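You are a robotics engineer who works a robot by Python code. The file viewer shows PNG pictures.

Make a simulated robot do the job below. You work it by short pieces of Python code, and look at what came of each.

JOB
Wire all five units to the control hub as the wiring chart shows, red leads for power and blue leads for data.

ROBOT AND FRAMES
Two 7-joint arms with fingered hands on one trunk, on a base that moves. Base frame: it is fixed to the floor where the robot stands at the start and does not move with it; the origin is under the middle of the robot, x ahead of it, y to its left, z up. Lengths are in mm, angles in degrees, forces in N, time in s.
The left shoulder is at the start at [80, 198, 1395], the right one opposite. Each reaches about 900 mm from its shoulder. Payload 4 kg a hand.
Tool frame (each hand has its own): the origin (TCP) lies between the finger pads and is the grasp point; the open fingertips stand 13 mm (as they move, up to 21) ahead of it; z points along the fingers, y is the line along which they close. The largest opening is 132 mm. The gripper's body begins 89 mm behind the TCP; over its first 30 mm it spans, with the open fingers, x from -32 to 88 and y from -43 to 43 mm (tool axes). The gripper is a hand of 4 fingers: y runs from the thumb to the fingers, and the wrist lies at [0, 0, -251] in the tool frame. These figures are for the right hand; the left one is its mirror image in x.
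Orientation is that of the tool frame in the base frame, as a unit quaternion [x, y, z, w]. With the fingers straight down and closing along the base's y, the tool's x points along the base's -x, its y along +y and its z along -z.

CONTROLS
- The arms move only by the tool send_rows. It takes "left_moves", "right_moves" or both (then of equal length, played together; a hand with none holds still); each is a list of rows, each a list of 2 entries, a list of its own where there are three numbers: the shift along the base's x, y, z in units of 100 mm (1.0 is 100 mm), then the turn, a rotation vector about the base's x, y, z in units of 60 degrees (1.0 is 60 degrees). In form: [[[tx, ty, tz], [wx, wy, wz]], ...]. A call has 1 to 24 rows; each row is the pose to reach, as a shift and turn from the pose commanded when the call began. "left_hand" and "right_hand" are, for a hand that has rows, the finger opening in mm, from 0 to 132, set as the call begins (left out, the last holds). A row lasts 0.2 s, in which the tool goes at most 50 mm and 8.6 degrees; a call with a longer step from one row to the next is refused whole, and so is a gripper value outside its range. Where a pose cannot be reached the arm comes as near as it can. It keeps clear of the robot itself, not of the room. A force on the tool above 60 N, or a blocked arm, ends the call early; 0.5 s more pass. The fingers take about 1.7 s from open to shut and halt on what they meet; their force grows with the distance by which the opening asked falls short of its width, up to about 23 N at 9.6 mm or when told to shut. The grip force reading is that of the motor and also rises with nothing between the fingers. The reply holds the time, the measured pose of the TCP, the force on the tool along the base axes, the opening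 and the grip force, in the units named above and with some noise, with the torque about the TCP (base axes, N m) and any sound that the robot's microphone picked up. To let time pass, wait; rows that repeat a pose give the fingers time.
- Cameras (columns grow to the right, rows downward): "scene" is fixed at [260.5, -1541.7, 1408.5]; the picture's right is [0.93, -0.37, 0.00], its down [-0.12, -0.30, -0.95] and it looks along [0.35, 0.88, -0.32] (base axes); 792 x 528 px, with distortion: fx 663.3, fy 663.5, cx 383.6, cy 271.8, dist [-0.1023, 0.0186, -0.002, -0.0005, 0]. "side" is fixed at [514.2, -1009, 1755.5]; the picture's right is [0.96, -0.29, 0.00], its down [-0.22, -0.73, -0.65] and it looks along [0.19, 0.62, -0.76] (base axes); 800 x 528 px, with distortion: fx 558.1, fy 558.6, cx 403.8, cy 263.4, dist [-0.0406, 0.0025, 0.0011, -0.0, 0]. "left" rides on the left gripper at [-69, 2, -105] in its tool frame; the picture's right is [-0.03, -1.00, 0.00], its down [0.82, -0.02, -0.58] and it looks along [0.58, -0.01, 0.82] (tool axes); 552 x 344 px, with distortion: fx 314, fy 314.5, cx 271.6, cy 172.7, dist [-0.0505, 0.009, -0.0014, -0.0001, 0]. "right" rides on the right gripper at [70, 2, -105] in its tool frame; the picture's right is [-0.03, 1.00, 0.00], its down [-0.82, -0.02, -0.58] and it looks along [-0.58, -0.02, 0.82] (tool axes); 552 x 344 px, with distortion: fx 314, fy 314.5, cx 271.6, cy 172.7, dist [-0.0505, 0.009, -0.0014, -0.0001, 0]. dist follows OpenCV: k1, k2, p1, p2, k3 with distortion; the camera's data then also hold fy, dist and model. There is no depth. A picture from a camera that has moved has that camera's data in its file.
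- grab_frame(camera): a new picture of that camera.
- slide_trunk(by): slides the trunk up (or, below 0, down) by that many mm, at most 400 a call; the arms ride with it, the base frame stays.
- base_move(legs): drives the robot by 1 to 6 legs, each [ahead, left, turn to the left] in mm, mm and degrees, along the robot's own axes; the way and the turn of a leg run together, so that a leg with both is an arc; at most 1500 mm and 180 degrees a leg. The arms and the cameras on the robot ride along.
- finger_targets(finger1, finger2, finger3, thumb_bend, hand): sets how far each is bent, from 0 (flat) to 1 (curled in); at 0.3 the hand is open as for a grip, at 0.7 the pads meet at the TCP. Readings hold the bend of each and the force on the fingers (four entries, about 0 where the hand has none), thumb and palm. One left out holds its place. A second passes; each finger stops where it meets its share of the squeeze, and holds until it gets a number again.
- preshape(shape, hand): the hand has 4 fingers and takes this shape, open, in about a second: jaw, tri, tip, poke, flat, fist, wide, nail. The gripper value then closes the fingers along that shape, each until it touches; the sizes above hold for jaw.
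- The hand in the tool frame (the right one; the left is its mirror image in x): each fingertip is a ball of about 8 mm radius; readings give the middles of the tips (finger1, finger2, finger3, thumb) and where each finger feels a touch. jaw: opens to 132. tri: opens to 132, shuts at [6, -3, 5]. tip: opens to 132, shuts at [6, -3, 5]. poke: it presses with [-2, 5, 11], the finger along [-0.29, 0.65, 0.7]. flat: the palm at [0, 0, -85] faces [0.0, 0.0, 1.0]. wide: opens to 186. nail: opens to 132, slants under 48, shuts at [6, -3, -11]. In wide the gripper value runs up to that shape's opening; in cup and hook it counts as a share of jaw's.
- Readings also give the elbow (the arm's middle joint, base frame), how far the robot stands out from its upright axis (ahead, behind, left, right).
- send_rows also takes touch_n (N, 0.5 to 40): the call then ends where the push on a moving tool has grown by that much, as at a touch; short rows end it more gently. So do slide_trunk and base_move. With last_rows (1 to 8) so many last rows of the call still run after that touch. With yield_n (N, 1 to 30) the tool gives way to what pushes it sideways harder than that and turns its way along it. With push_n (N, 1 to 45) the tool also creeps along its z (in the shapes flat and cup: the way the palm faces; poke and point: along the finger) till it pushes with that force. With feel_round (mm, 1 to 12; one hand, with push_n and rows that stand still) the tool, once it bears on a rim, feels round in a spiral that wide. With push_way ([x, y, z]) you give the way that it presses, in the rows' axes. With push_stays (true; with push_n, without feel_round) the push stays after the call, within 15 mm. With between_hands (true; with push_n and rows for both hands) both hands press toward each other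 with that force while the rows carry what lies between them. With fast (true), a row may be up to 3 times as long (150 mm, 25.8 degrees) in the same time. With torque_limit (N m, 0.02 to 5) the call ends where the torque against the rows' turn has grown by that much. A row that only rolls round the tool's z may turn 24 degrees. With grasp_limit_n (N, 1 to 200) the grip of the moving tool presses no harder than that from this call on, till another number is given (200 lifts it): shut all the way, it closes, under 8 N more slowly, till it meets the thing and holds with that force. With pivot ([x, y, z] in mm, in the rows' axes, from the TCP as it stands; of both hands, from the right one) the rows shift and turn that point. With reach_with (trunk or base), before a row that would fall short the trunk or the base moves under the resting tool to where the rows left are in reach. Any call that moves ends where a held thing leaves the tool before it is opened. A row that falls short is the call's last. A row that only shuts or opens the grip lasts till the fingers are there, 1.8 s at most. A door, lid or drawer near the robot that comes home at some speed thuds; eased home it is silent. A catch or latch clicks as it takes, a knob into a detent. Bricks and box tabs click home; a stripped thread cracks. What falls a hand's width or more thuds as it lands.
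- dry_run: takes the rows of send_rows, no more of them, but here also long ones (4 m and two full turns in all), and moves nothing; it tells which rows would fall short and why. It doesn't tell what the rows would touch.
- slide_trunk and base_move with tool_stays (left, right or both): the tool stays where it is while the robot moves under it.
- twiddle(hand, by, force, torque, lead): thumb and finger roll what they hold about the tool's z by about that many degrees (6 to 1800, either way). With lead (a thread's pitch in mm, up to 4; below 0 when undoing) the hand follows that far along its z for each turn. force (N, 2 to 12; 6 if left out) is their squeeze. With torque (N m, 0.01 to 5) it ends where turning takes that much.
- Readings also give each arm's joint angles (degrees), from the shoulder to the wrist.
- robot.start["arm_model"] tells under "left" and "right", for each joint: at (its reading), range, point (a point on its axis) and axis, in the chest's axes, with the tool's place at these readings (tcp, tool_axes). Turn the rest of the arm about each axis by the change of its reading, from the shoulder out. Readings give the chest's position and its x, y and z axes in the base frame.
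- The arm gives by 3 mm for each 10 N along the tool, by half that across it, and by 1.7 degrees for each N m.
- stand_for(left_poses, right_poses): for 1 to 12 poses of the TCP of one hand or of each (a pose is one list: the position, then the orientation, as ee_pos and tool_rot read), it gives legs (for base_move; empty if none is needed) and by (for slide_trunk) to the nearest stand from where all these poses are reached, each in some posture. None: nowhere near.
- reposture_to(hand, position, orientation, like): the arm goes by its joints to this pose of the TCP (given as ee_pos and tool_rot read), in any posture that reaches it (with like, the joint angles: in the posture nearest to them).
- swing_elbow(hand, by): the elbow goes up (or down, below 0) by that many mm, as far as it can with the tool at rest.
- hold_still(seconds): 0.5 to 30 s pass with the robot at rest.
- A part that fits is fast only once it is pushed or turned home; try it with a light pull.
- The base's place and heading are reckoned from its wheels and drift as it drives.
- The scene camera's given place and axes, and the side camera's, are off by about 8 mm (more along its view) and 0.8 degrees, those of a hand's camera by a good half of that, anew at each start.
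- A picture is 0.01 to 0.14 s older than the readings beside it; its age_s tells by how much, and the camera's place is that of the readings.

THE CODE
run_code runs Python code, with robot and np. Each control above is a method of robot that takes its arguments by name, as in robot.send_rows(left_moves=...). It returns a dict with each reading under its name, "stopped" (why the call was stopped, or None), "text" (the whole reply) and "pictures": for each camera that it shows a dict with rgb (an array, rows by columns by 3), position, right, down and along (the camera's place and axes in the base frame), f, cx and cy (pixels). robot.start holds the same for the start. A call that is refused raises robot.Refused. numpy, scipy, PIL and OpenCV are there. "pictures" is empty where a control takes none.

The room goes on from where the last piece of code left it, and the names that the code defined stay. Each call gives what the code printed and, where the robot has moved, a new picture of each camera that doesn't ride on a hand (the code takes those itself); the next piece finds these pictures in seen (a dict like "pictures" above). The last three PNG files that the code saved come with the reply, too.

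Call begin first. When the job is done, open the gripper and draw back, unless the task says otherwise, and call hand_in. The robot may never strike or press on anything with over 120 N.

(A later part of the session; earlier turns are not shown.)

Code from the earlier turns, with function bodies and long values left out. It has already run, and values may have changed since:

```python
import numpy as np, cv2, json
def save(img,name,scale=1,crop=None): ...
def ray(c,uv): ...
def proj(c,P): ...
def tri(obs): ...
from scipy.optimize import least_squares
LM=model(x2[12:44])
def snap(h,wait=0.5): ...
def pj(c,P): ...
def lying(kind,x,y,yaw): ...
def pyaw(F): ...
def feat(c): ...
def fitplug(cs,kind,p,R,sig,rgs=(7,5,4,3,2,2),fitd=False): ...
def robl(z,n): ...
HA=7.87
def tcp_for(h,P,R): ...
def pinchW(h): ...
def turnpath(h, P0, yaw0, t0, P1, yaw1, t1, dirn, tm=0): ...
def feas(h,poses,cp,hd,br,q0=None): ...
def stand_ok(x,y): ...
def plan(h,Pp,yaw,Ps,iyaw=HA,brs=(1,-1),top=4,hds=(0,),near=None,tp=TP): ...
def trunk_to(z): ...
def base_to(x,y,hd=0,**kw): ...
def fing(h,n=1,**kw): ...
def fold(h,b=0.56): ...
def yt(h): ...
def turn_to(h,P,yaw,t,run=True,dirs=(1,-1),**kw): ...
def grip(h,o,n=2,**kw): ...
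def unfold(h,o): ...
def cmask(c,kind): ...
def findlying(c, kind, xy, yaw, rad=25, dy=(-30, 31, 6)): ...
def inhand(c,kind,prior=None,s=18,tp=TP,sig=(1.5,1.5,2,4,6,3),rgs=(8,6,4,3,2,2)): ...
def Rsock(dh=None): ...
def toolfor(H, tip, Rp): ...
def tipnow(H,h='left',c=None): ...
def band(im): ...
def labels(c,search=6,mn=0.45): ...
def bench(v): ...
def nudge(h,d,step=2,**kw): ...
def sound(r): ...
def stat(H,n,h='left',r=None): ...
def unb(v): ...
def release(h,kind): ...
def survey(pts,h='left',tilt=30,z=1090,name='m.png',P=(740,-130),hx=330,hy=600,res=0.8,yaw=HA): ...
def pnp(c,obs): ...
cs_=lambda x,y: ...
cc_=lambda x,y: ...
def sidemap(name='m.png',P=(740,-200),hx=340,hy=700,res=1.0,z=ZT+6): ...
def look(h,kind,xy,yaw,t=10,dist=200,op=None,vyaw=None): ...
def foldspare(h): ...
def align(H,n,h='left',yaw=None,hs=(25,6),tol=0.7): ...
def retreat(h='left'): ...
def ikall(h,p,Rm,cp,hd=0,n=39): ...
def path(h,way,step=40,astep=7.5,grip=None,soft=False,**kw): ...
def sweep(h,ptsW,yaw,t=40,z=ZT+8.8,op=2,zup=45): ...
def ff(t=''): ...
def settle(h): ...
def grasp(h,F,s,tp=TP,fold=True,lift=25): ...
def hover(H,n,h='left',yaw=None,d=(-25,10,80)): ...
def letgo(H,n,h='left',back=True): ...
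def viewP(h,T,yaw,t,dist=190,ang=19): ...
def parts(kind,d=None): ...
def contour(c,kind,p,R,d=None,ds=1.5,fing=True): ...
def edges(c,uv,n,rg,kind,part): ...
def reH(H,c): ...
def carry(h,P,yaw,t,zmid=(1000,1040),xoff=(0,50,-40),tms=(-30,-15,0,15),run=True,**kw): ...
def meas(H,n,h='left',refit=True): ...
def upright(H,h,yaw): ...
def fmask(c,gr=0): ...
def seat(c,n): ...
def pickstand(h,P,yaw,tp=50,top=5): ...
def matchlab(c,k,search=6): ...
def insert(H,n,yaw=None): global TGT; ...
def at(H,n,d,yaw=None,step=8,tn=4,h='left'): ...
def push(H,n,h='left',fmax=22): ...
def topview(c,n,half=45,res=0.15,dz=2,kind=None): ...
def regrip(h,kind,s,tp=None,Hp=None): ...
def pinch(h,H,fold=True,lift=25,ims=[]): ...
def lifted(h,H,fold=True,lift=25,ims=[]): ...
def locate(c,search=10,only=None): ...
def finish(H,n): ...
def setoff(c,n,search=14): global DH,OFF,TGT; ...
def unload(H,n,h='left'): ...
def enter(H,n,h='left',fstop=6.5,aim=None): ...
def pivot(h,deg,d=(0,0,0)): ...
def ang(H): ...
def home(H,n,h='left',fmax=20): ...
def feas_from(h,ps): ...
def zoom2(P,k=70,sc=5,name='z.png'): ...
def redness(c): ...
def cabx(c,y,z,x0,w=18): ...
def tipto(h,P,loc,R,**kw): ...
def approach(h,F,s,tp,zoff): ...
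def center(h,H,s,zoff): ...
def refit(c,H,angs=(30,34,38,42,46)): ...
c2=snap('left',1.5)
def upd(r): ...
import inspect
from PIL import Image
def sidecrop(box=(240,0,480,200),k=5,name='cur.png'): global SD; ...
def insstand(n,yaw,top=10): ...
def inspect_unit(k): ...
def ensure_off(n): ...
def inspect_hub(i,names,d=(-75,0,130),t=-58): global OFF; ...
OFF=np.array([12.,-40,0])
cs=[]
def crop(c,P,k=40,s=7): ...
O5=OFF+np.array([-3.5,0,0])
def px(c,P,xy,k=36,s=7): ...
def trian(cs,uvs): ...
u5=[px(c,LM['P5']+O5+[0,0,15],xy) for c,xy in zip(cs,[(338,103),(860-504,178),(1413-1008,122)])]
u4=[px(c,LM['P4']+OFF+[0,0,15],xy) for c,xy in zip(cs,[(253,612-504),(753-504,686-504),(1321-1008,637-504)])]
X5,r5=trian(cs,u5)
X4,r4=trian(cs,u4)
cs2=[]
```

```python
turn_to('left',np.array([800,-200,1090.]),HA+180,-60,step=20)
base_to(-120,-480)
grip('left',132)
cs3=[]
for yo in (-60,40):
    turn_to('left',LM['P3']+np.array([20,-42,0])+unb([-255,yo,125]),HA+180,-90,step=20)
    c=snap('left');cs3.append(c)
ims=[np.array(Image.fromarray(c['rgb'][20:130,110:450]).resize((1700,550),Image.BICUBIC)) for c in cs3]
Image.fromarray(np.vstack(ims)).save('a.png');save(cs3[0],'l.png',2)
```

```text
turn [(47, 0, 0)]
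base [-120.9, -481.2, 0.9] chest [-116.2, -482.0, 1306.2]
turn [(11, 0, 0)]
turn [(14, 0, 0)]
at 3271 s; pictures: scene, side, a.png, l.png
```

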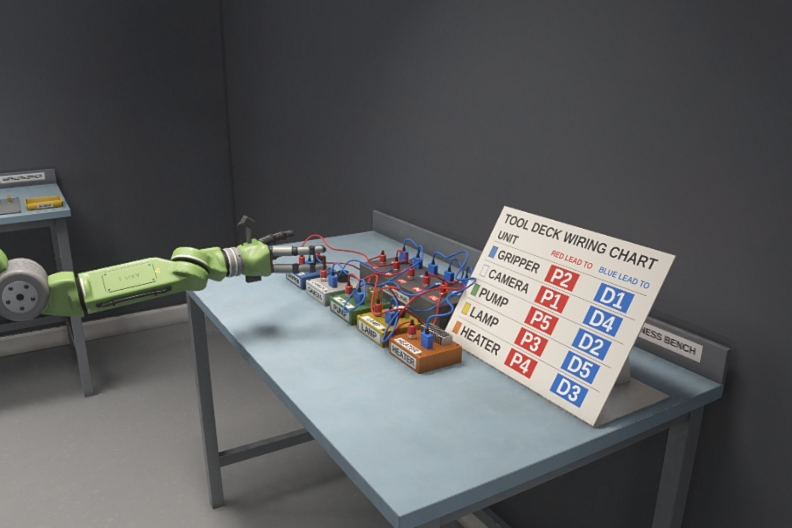

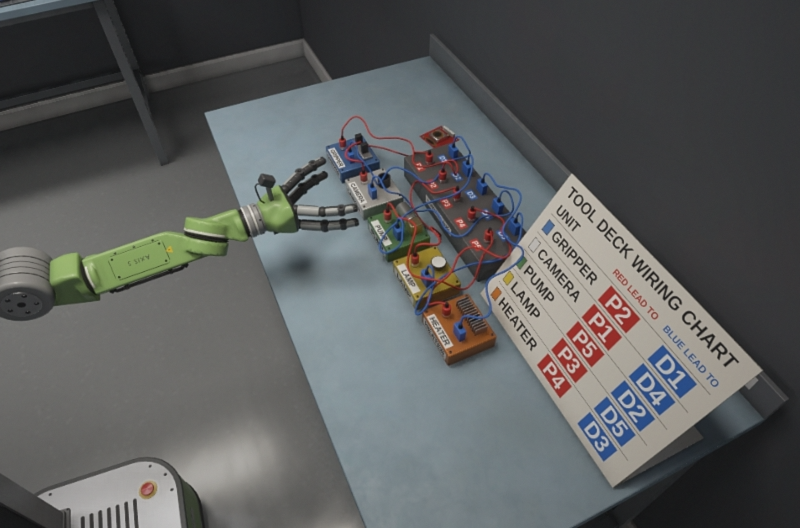

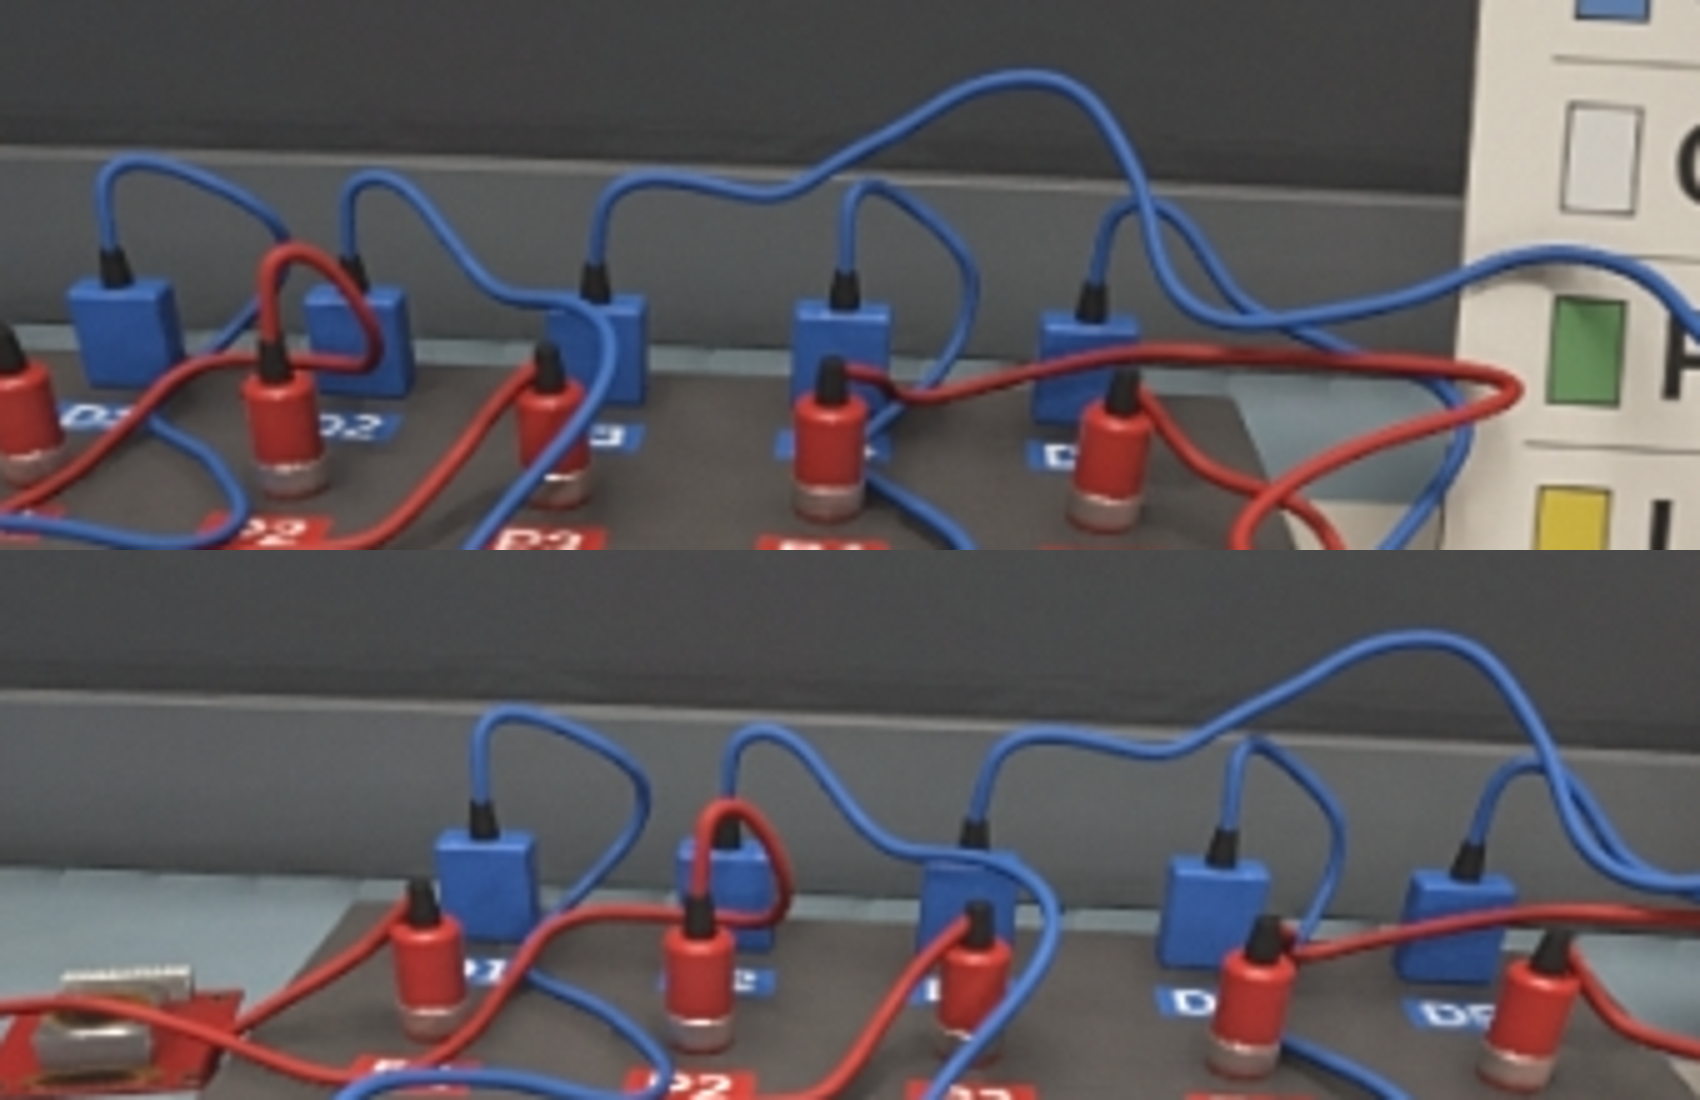

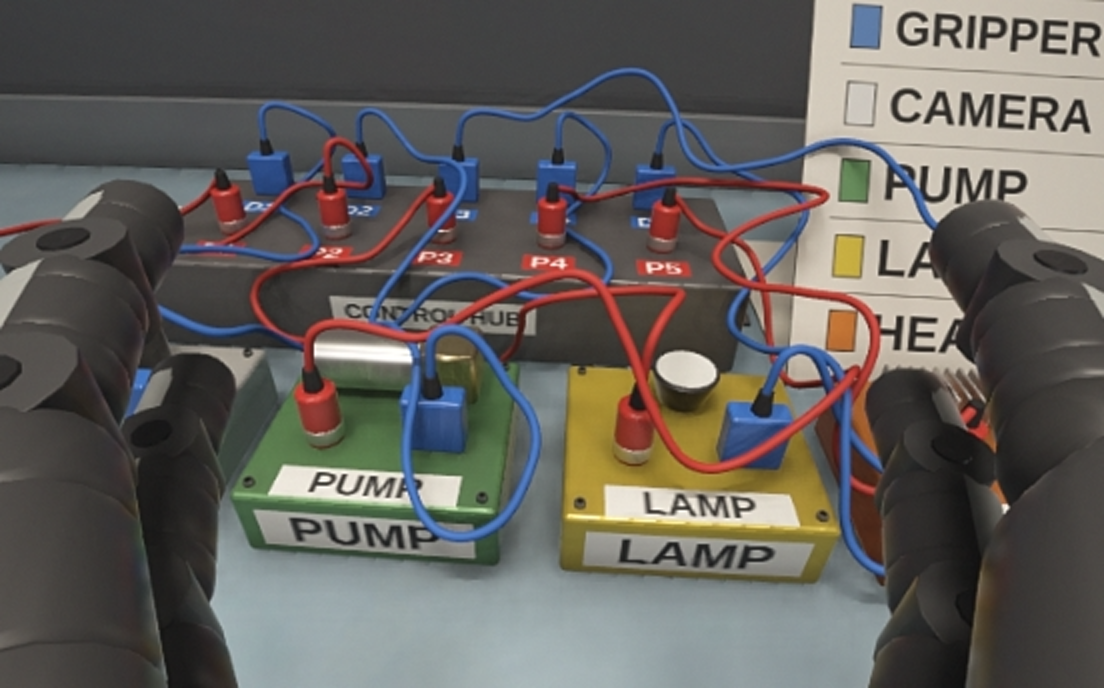

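```python
turn_to('left',pinchW('left')+[-10,20,70],HA+180,-70,step=20)
base_to(-200,-330)
grip('right',110)
r=robot.hold_still(seconds=3);upd(r)
print(r['left_ee_pos'],r['right_ee_pos'],r['left_opening'],r['right_opening'],r['left_finger forces'],r['right_finger forces'],r['stops so far'],r['text'][-200:])
SD=robot.grab_frame(camera='side')['pictures']['side'];SC=robot.grab_frame(camera='scene')['pictures']['scene']
s0=robot.start['pictures']['side']['rgb'];c0=robot.start['pictures']['scene']['rgb']
a=np.hstack([s0[40:500,290:800],SD['rgb'][40:500,290:800]])
Image.fromarray(a).resize((1632,736),Image.BICUBIC).save('a.png')
bl=((s0.astype(float)+SD['rgb'])/2).astype(np.uint8)
Image.fromarray(bl[90:500,300:800]).resize((1250,1025),Image.BICUBIC).save('b.png')
Image.fromarray(SC['rgb'][190:440,270:700]).resize((1505,875),Image.BICUBIC).save('c.png')
```

```text
turn [(43, 0, 0)]
base [-203.6, -329.6, 0.4] chest [-196.1, -334.8, 1320.2]
[551.7, -70.5, 1089.1] [-115.9, -917.9, 1024.2] 131.9 108.3 [0.0, 0.0, 0.1, 0.0, 0.0, 0.1] [0.0, 0.1, 0.0, 0.1, 0.1, 0.0] 3 203.9, -329.1, 0.4]
stands out: [785.0, 275.0, 341.0, 665.0]
chest position: [-198.4, -330.0, 1320.5]
chest axes: [[1.0, 0.006, -0.0013], [-0.006, 1.0, 0.0007], [0.0013, -0.0007, 1.0]]
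stops so far: 3
at 3280 s; pictures: scene, side, a.png, b.png, c.png
```

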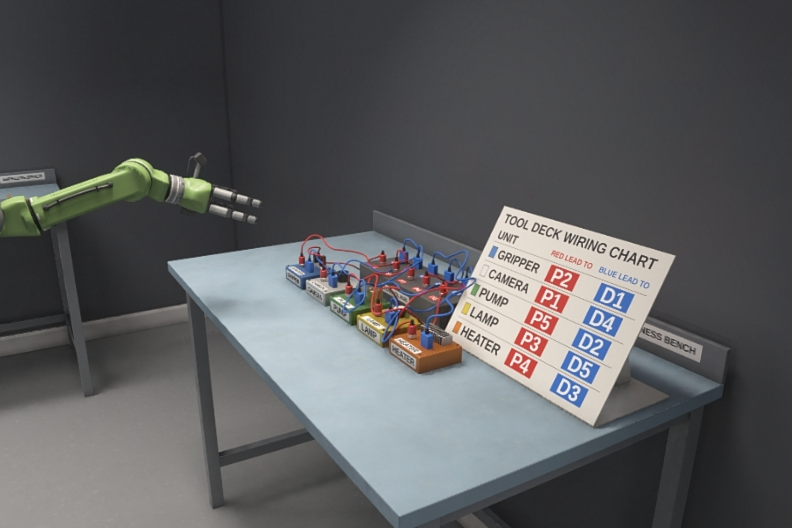

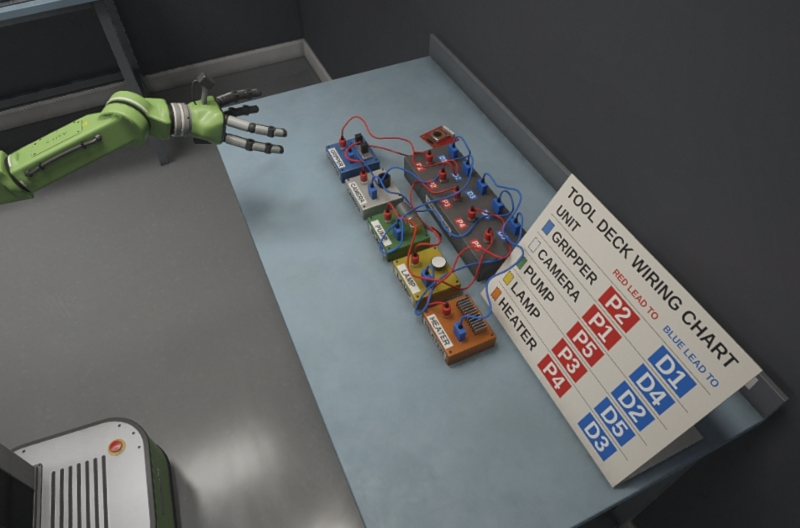

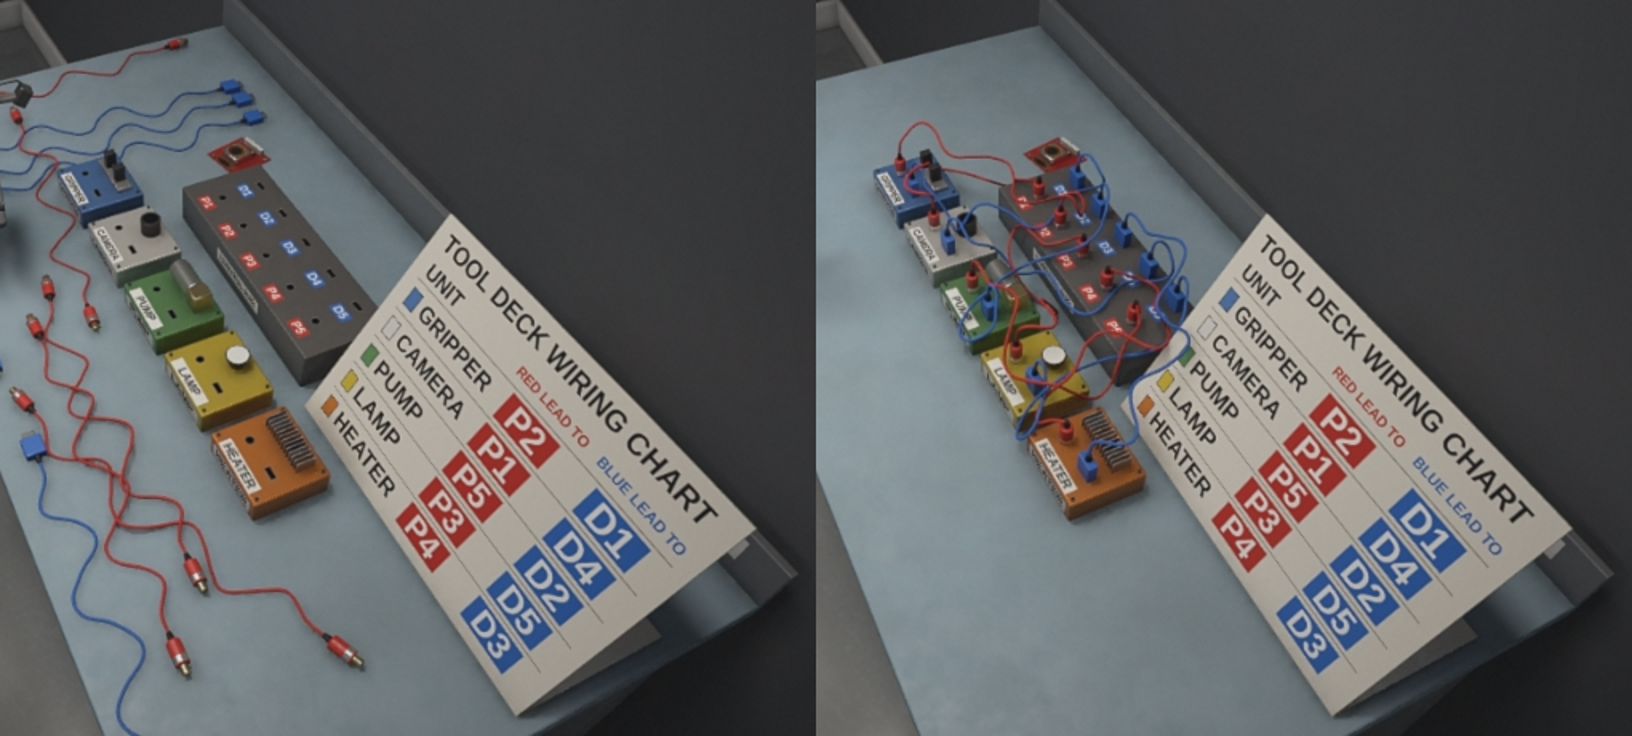

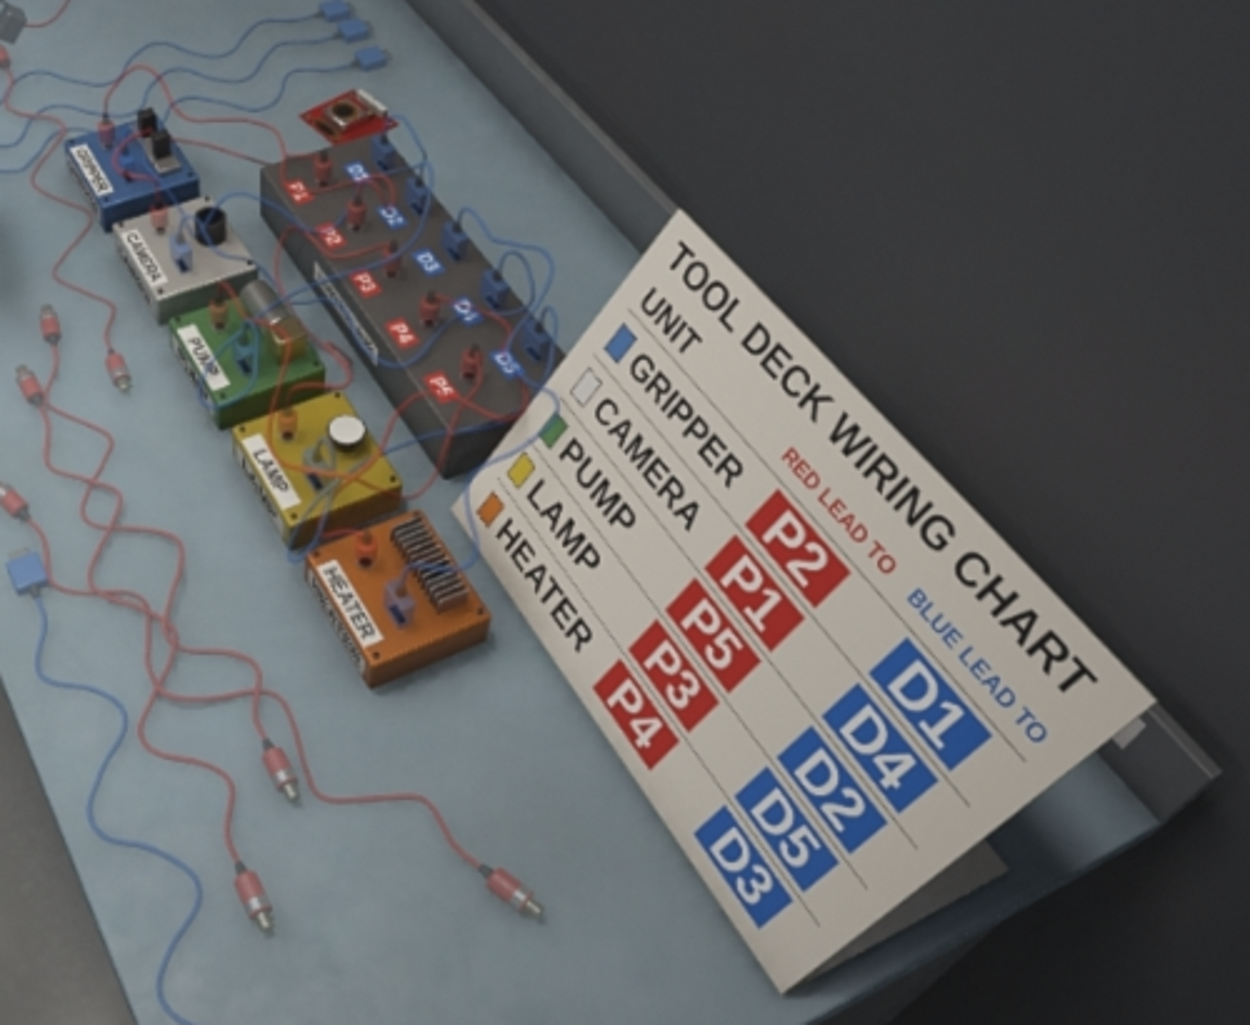

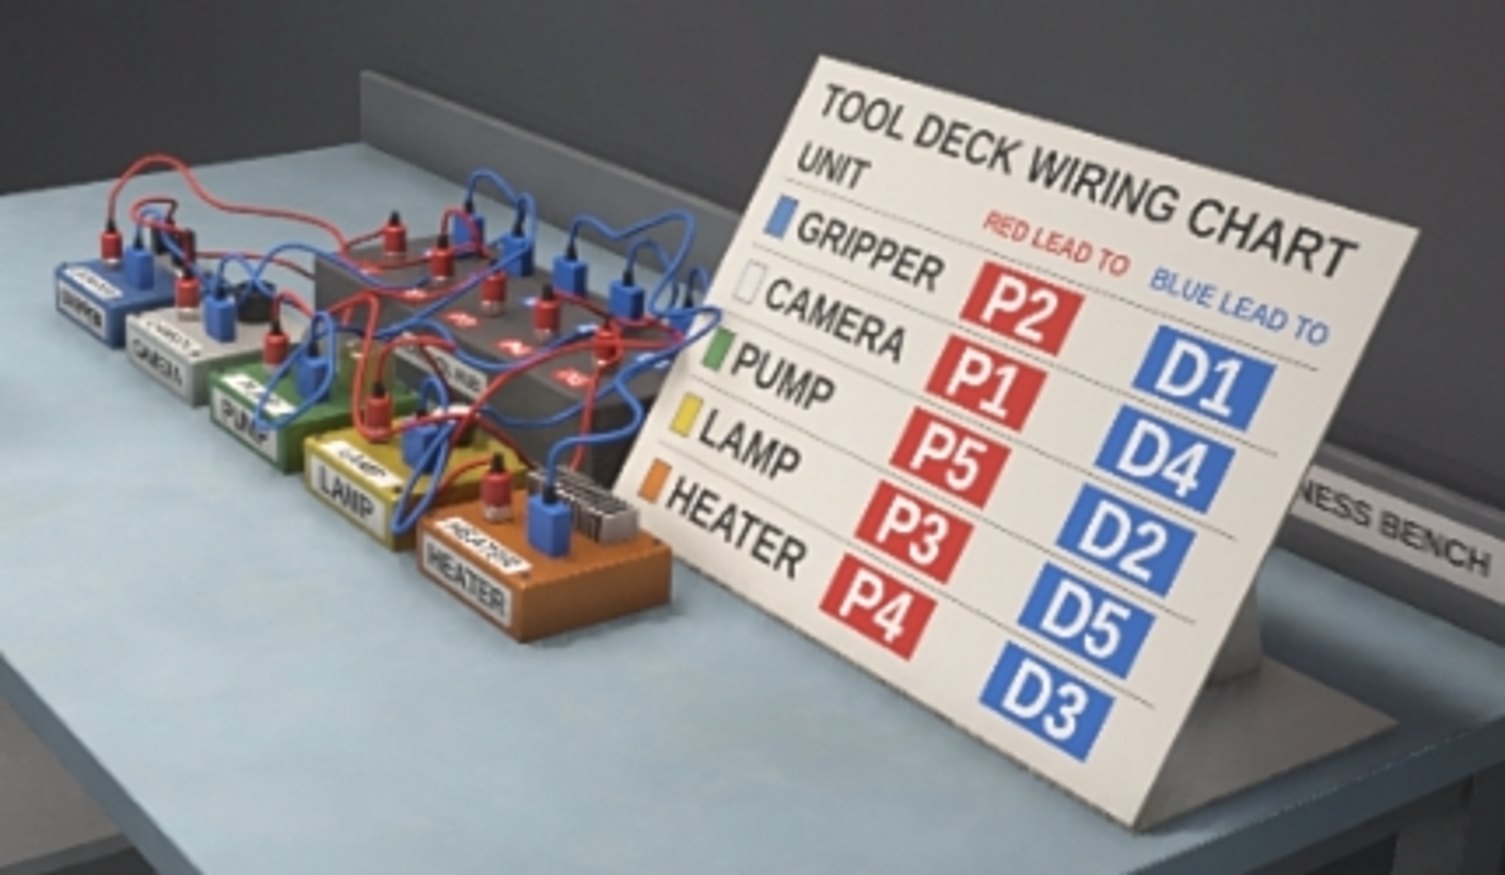

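```python
turn_to('left',np.array([660,-400,1090.]),HA+180,-72,step=25)
c1=snap('left')
turn_to('left',np.array([650,-480,1080.]),HA+190,-72,step=25)
c2=snap('left')
Image.fromarray(c1['rgb'][20:260,130:420]).resize((1305,1080),Image.BICUBIC).save('a.png')
Image.fromarray(c2['rgb'][20:260,130:420]).resize((1305,1080),Image.BICUBIC).save('b.png')
turn_to('left',np.array([520,-150,1120.]),HA+180,-70,step=25)
r=robot.hold_still(seconds=1);upd(r);print(r['left_ee_pos'],r['left_wrist_force'],r['stops so far'])
```

```text
turn [(3, 0, 0)]
turn [(-1, 10, 0)]
Traceback (most recent call last):
  File "code270", line 3, in <module>
    turn_to('left',np.array([650,-480,1080.]),HA+190,-72,step=25)
    ~~~~~~~^^^^^^^^^^^^^^^^^^^^^^^^^^^^^^^^^^^^^^^^^^^^^^^^^^^^^^
  File "code26", line 30, in turn_to
    if o[0][1]<=0: raise Halt('no wrist path')
                   ^^^^^^^^^^^^^^^^^^^^^^^^^^^
Halt: no wrist path
at 3285 s; pictures: scene, side
```

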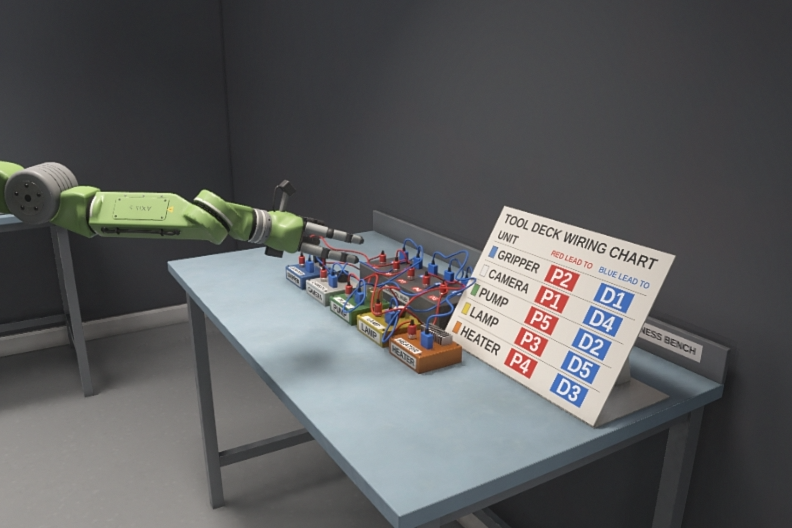

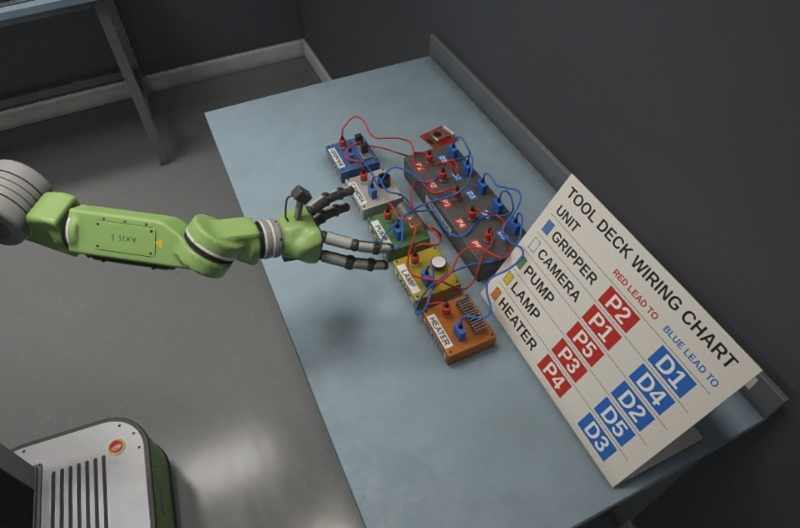

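```python
Image.fromarray(c1['rgb'][20:260,100:420]).resize((1440,1080),Image.BICUBIC).save('a.png')
turn_to('left',np.array([560,-100,1110.]),HA+180,-70,step=25)
base_to(-280,-330)
r=robot.hold_still(seconds=1);upd(r);print(r['left_ee_pos'],r['left_wrist_force'],r['left_opening'],r['right_opening'],r['stops so far'])
```

```text
turn [(16, 0, 0)]
base [-275.2, -330.6, 0.5] chest [-278.0, -331.8, 1317.6]
[473.2, -105.0, 1093.7] [0.0, 0.4, 0.1] 131.9 108.3 3
at 3293 s; pictures: scene, side, a.png
```

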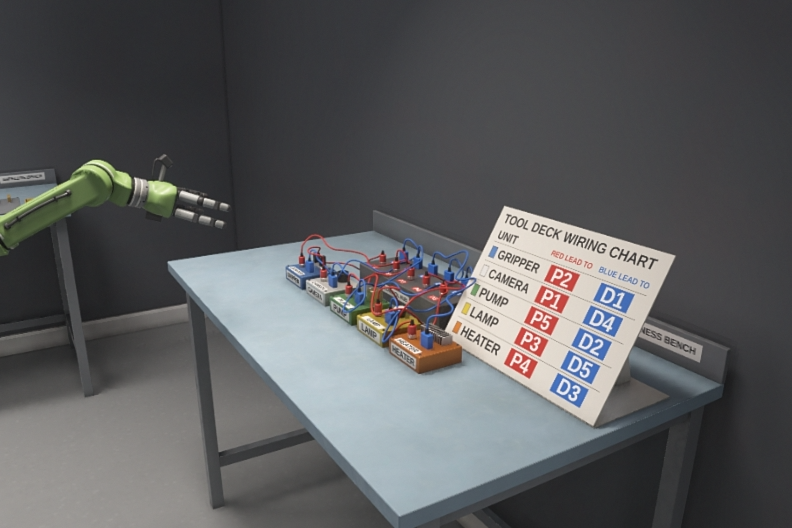

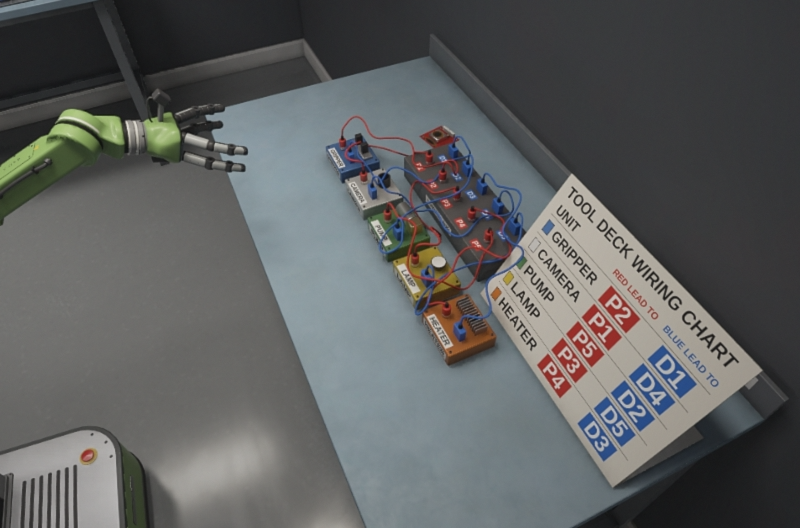

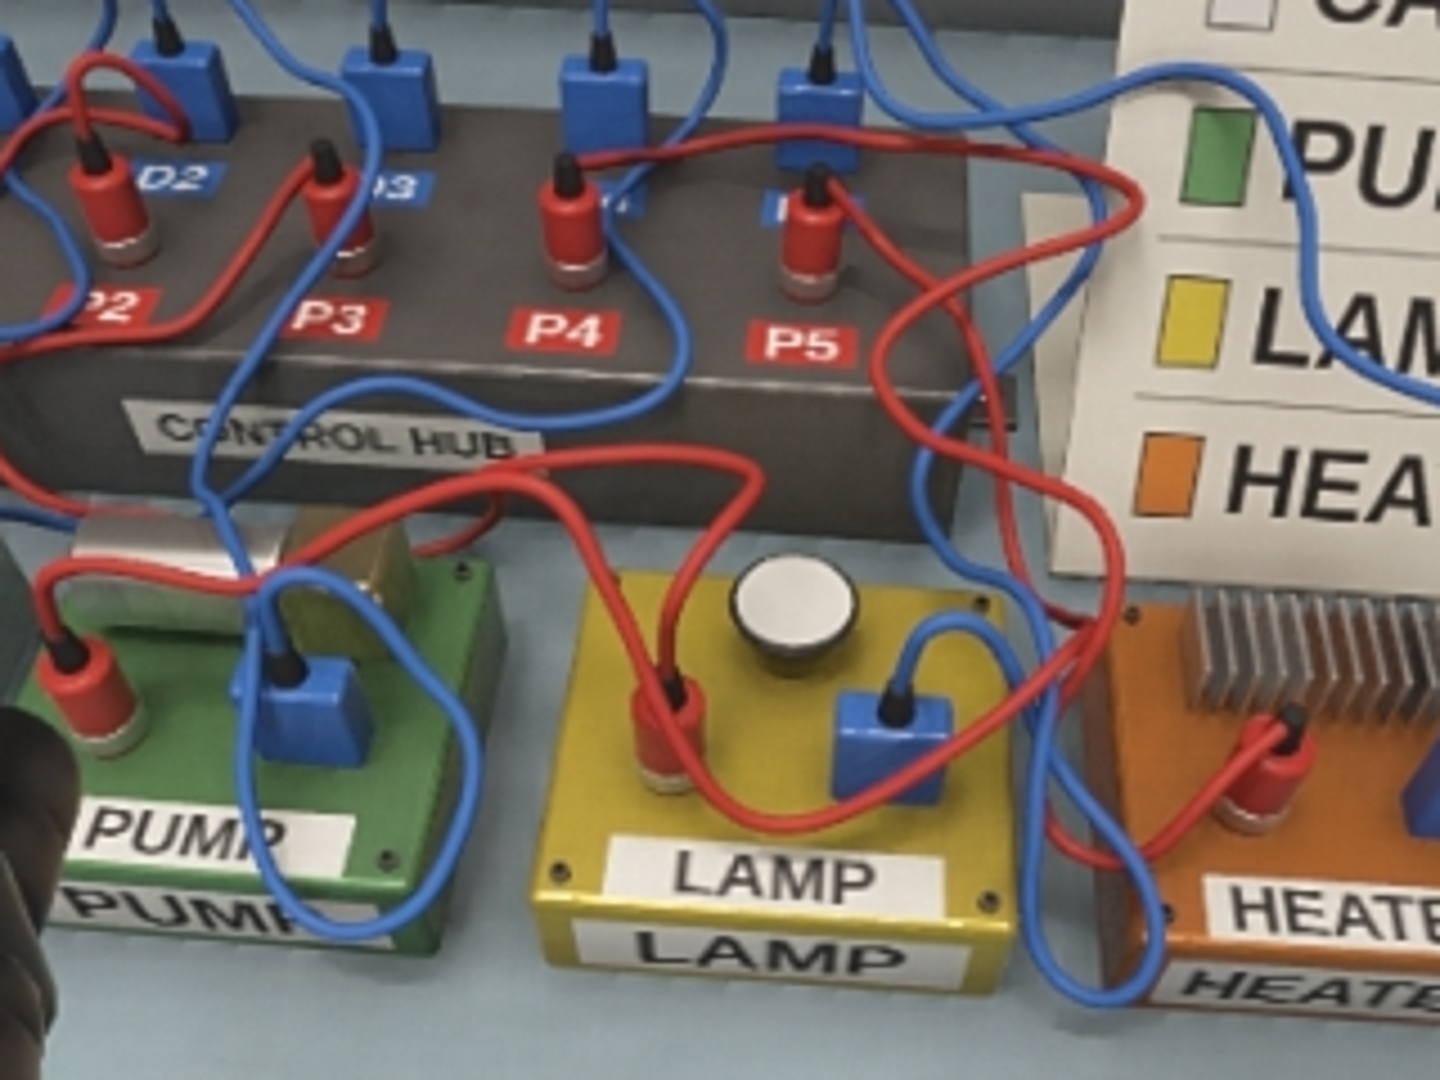

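Request:
hand_in()

```text
Handed in.
```

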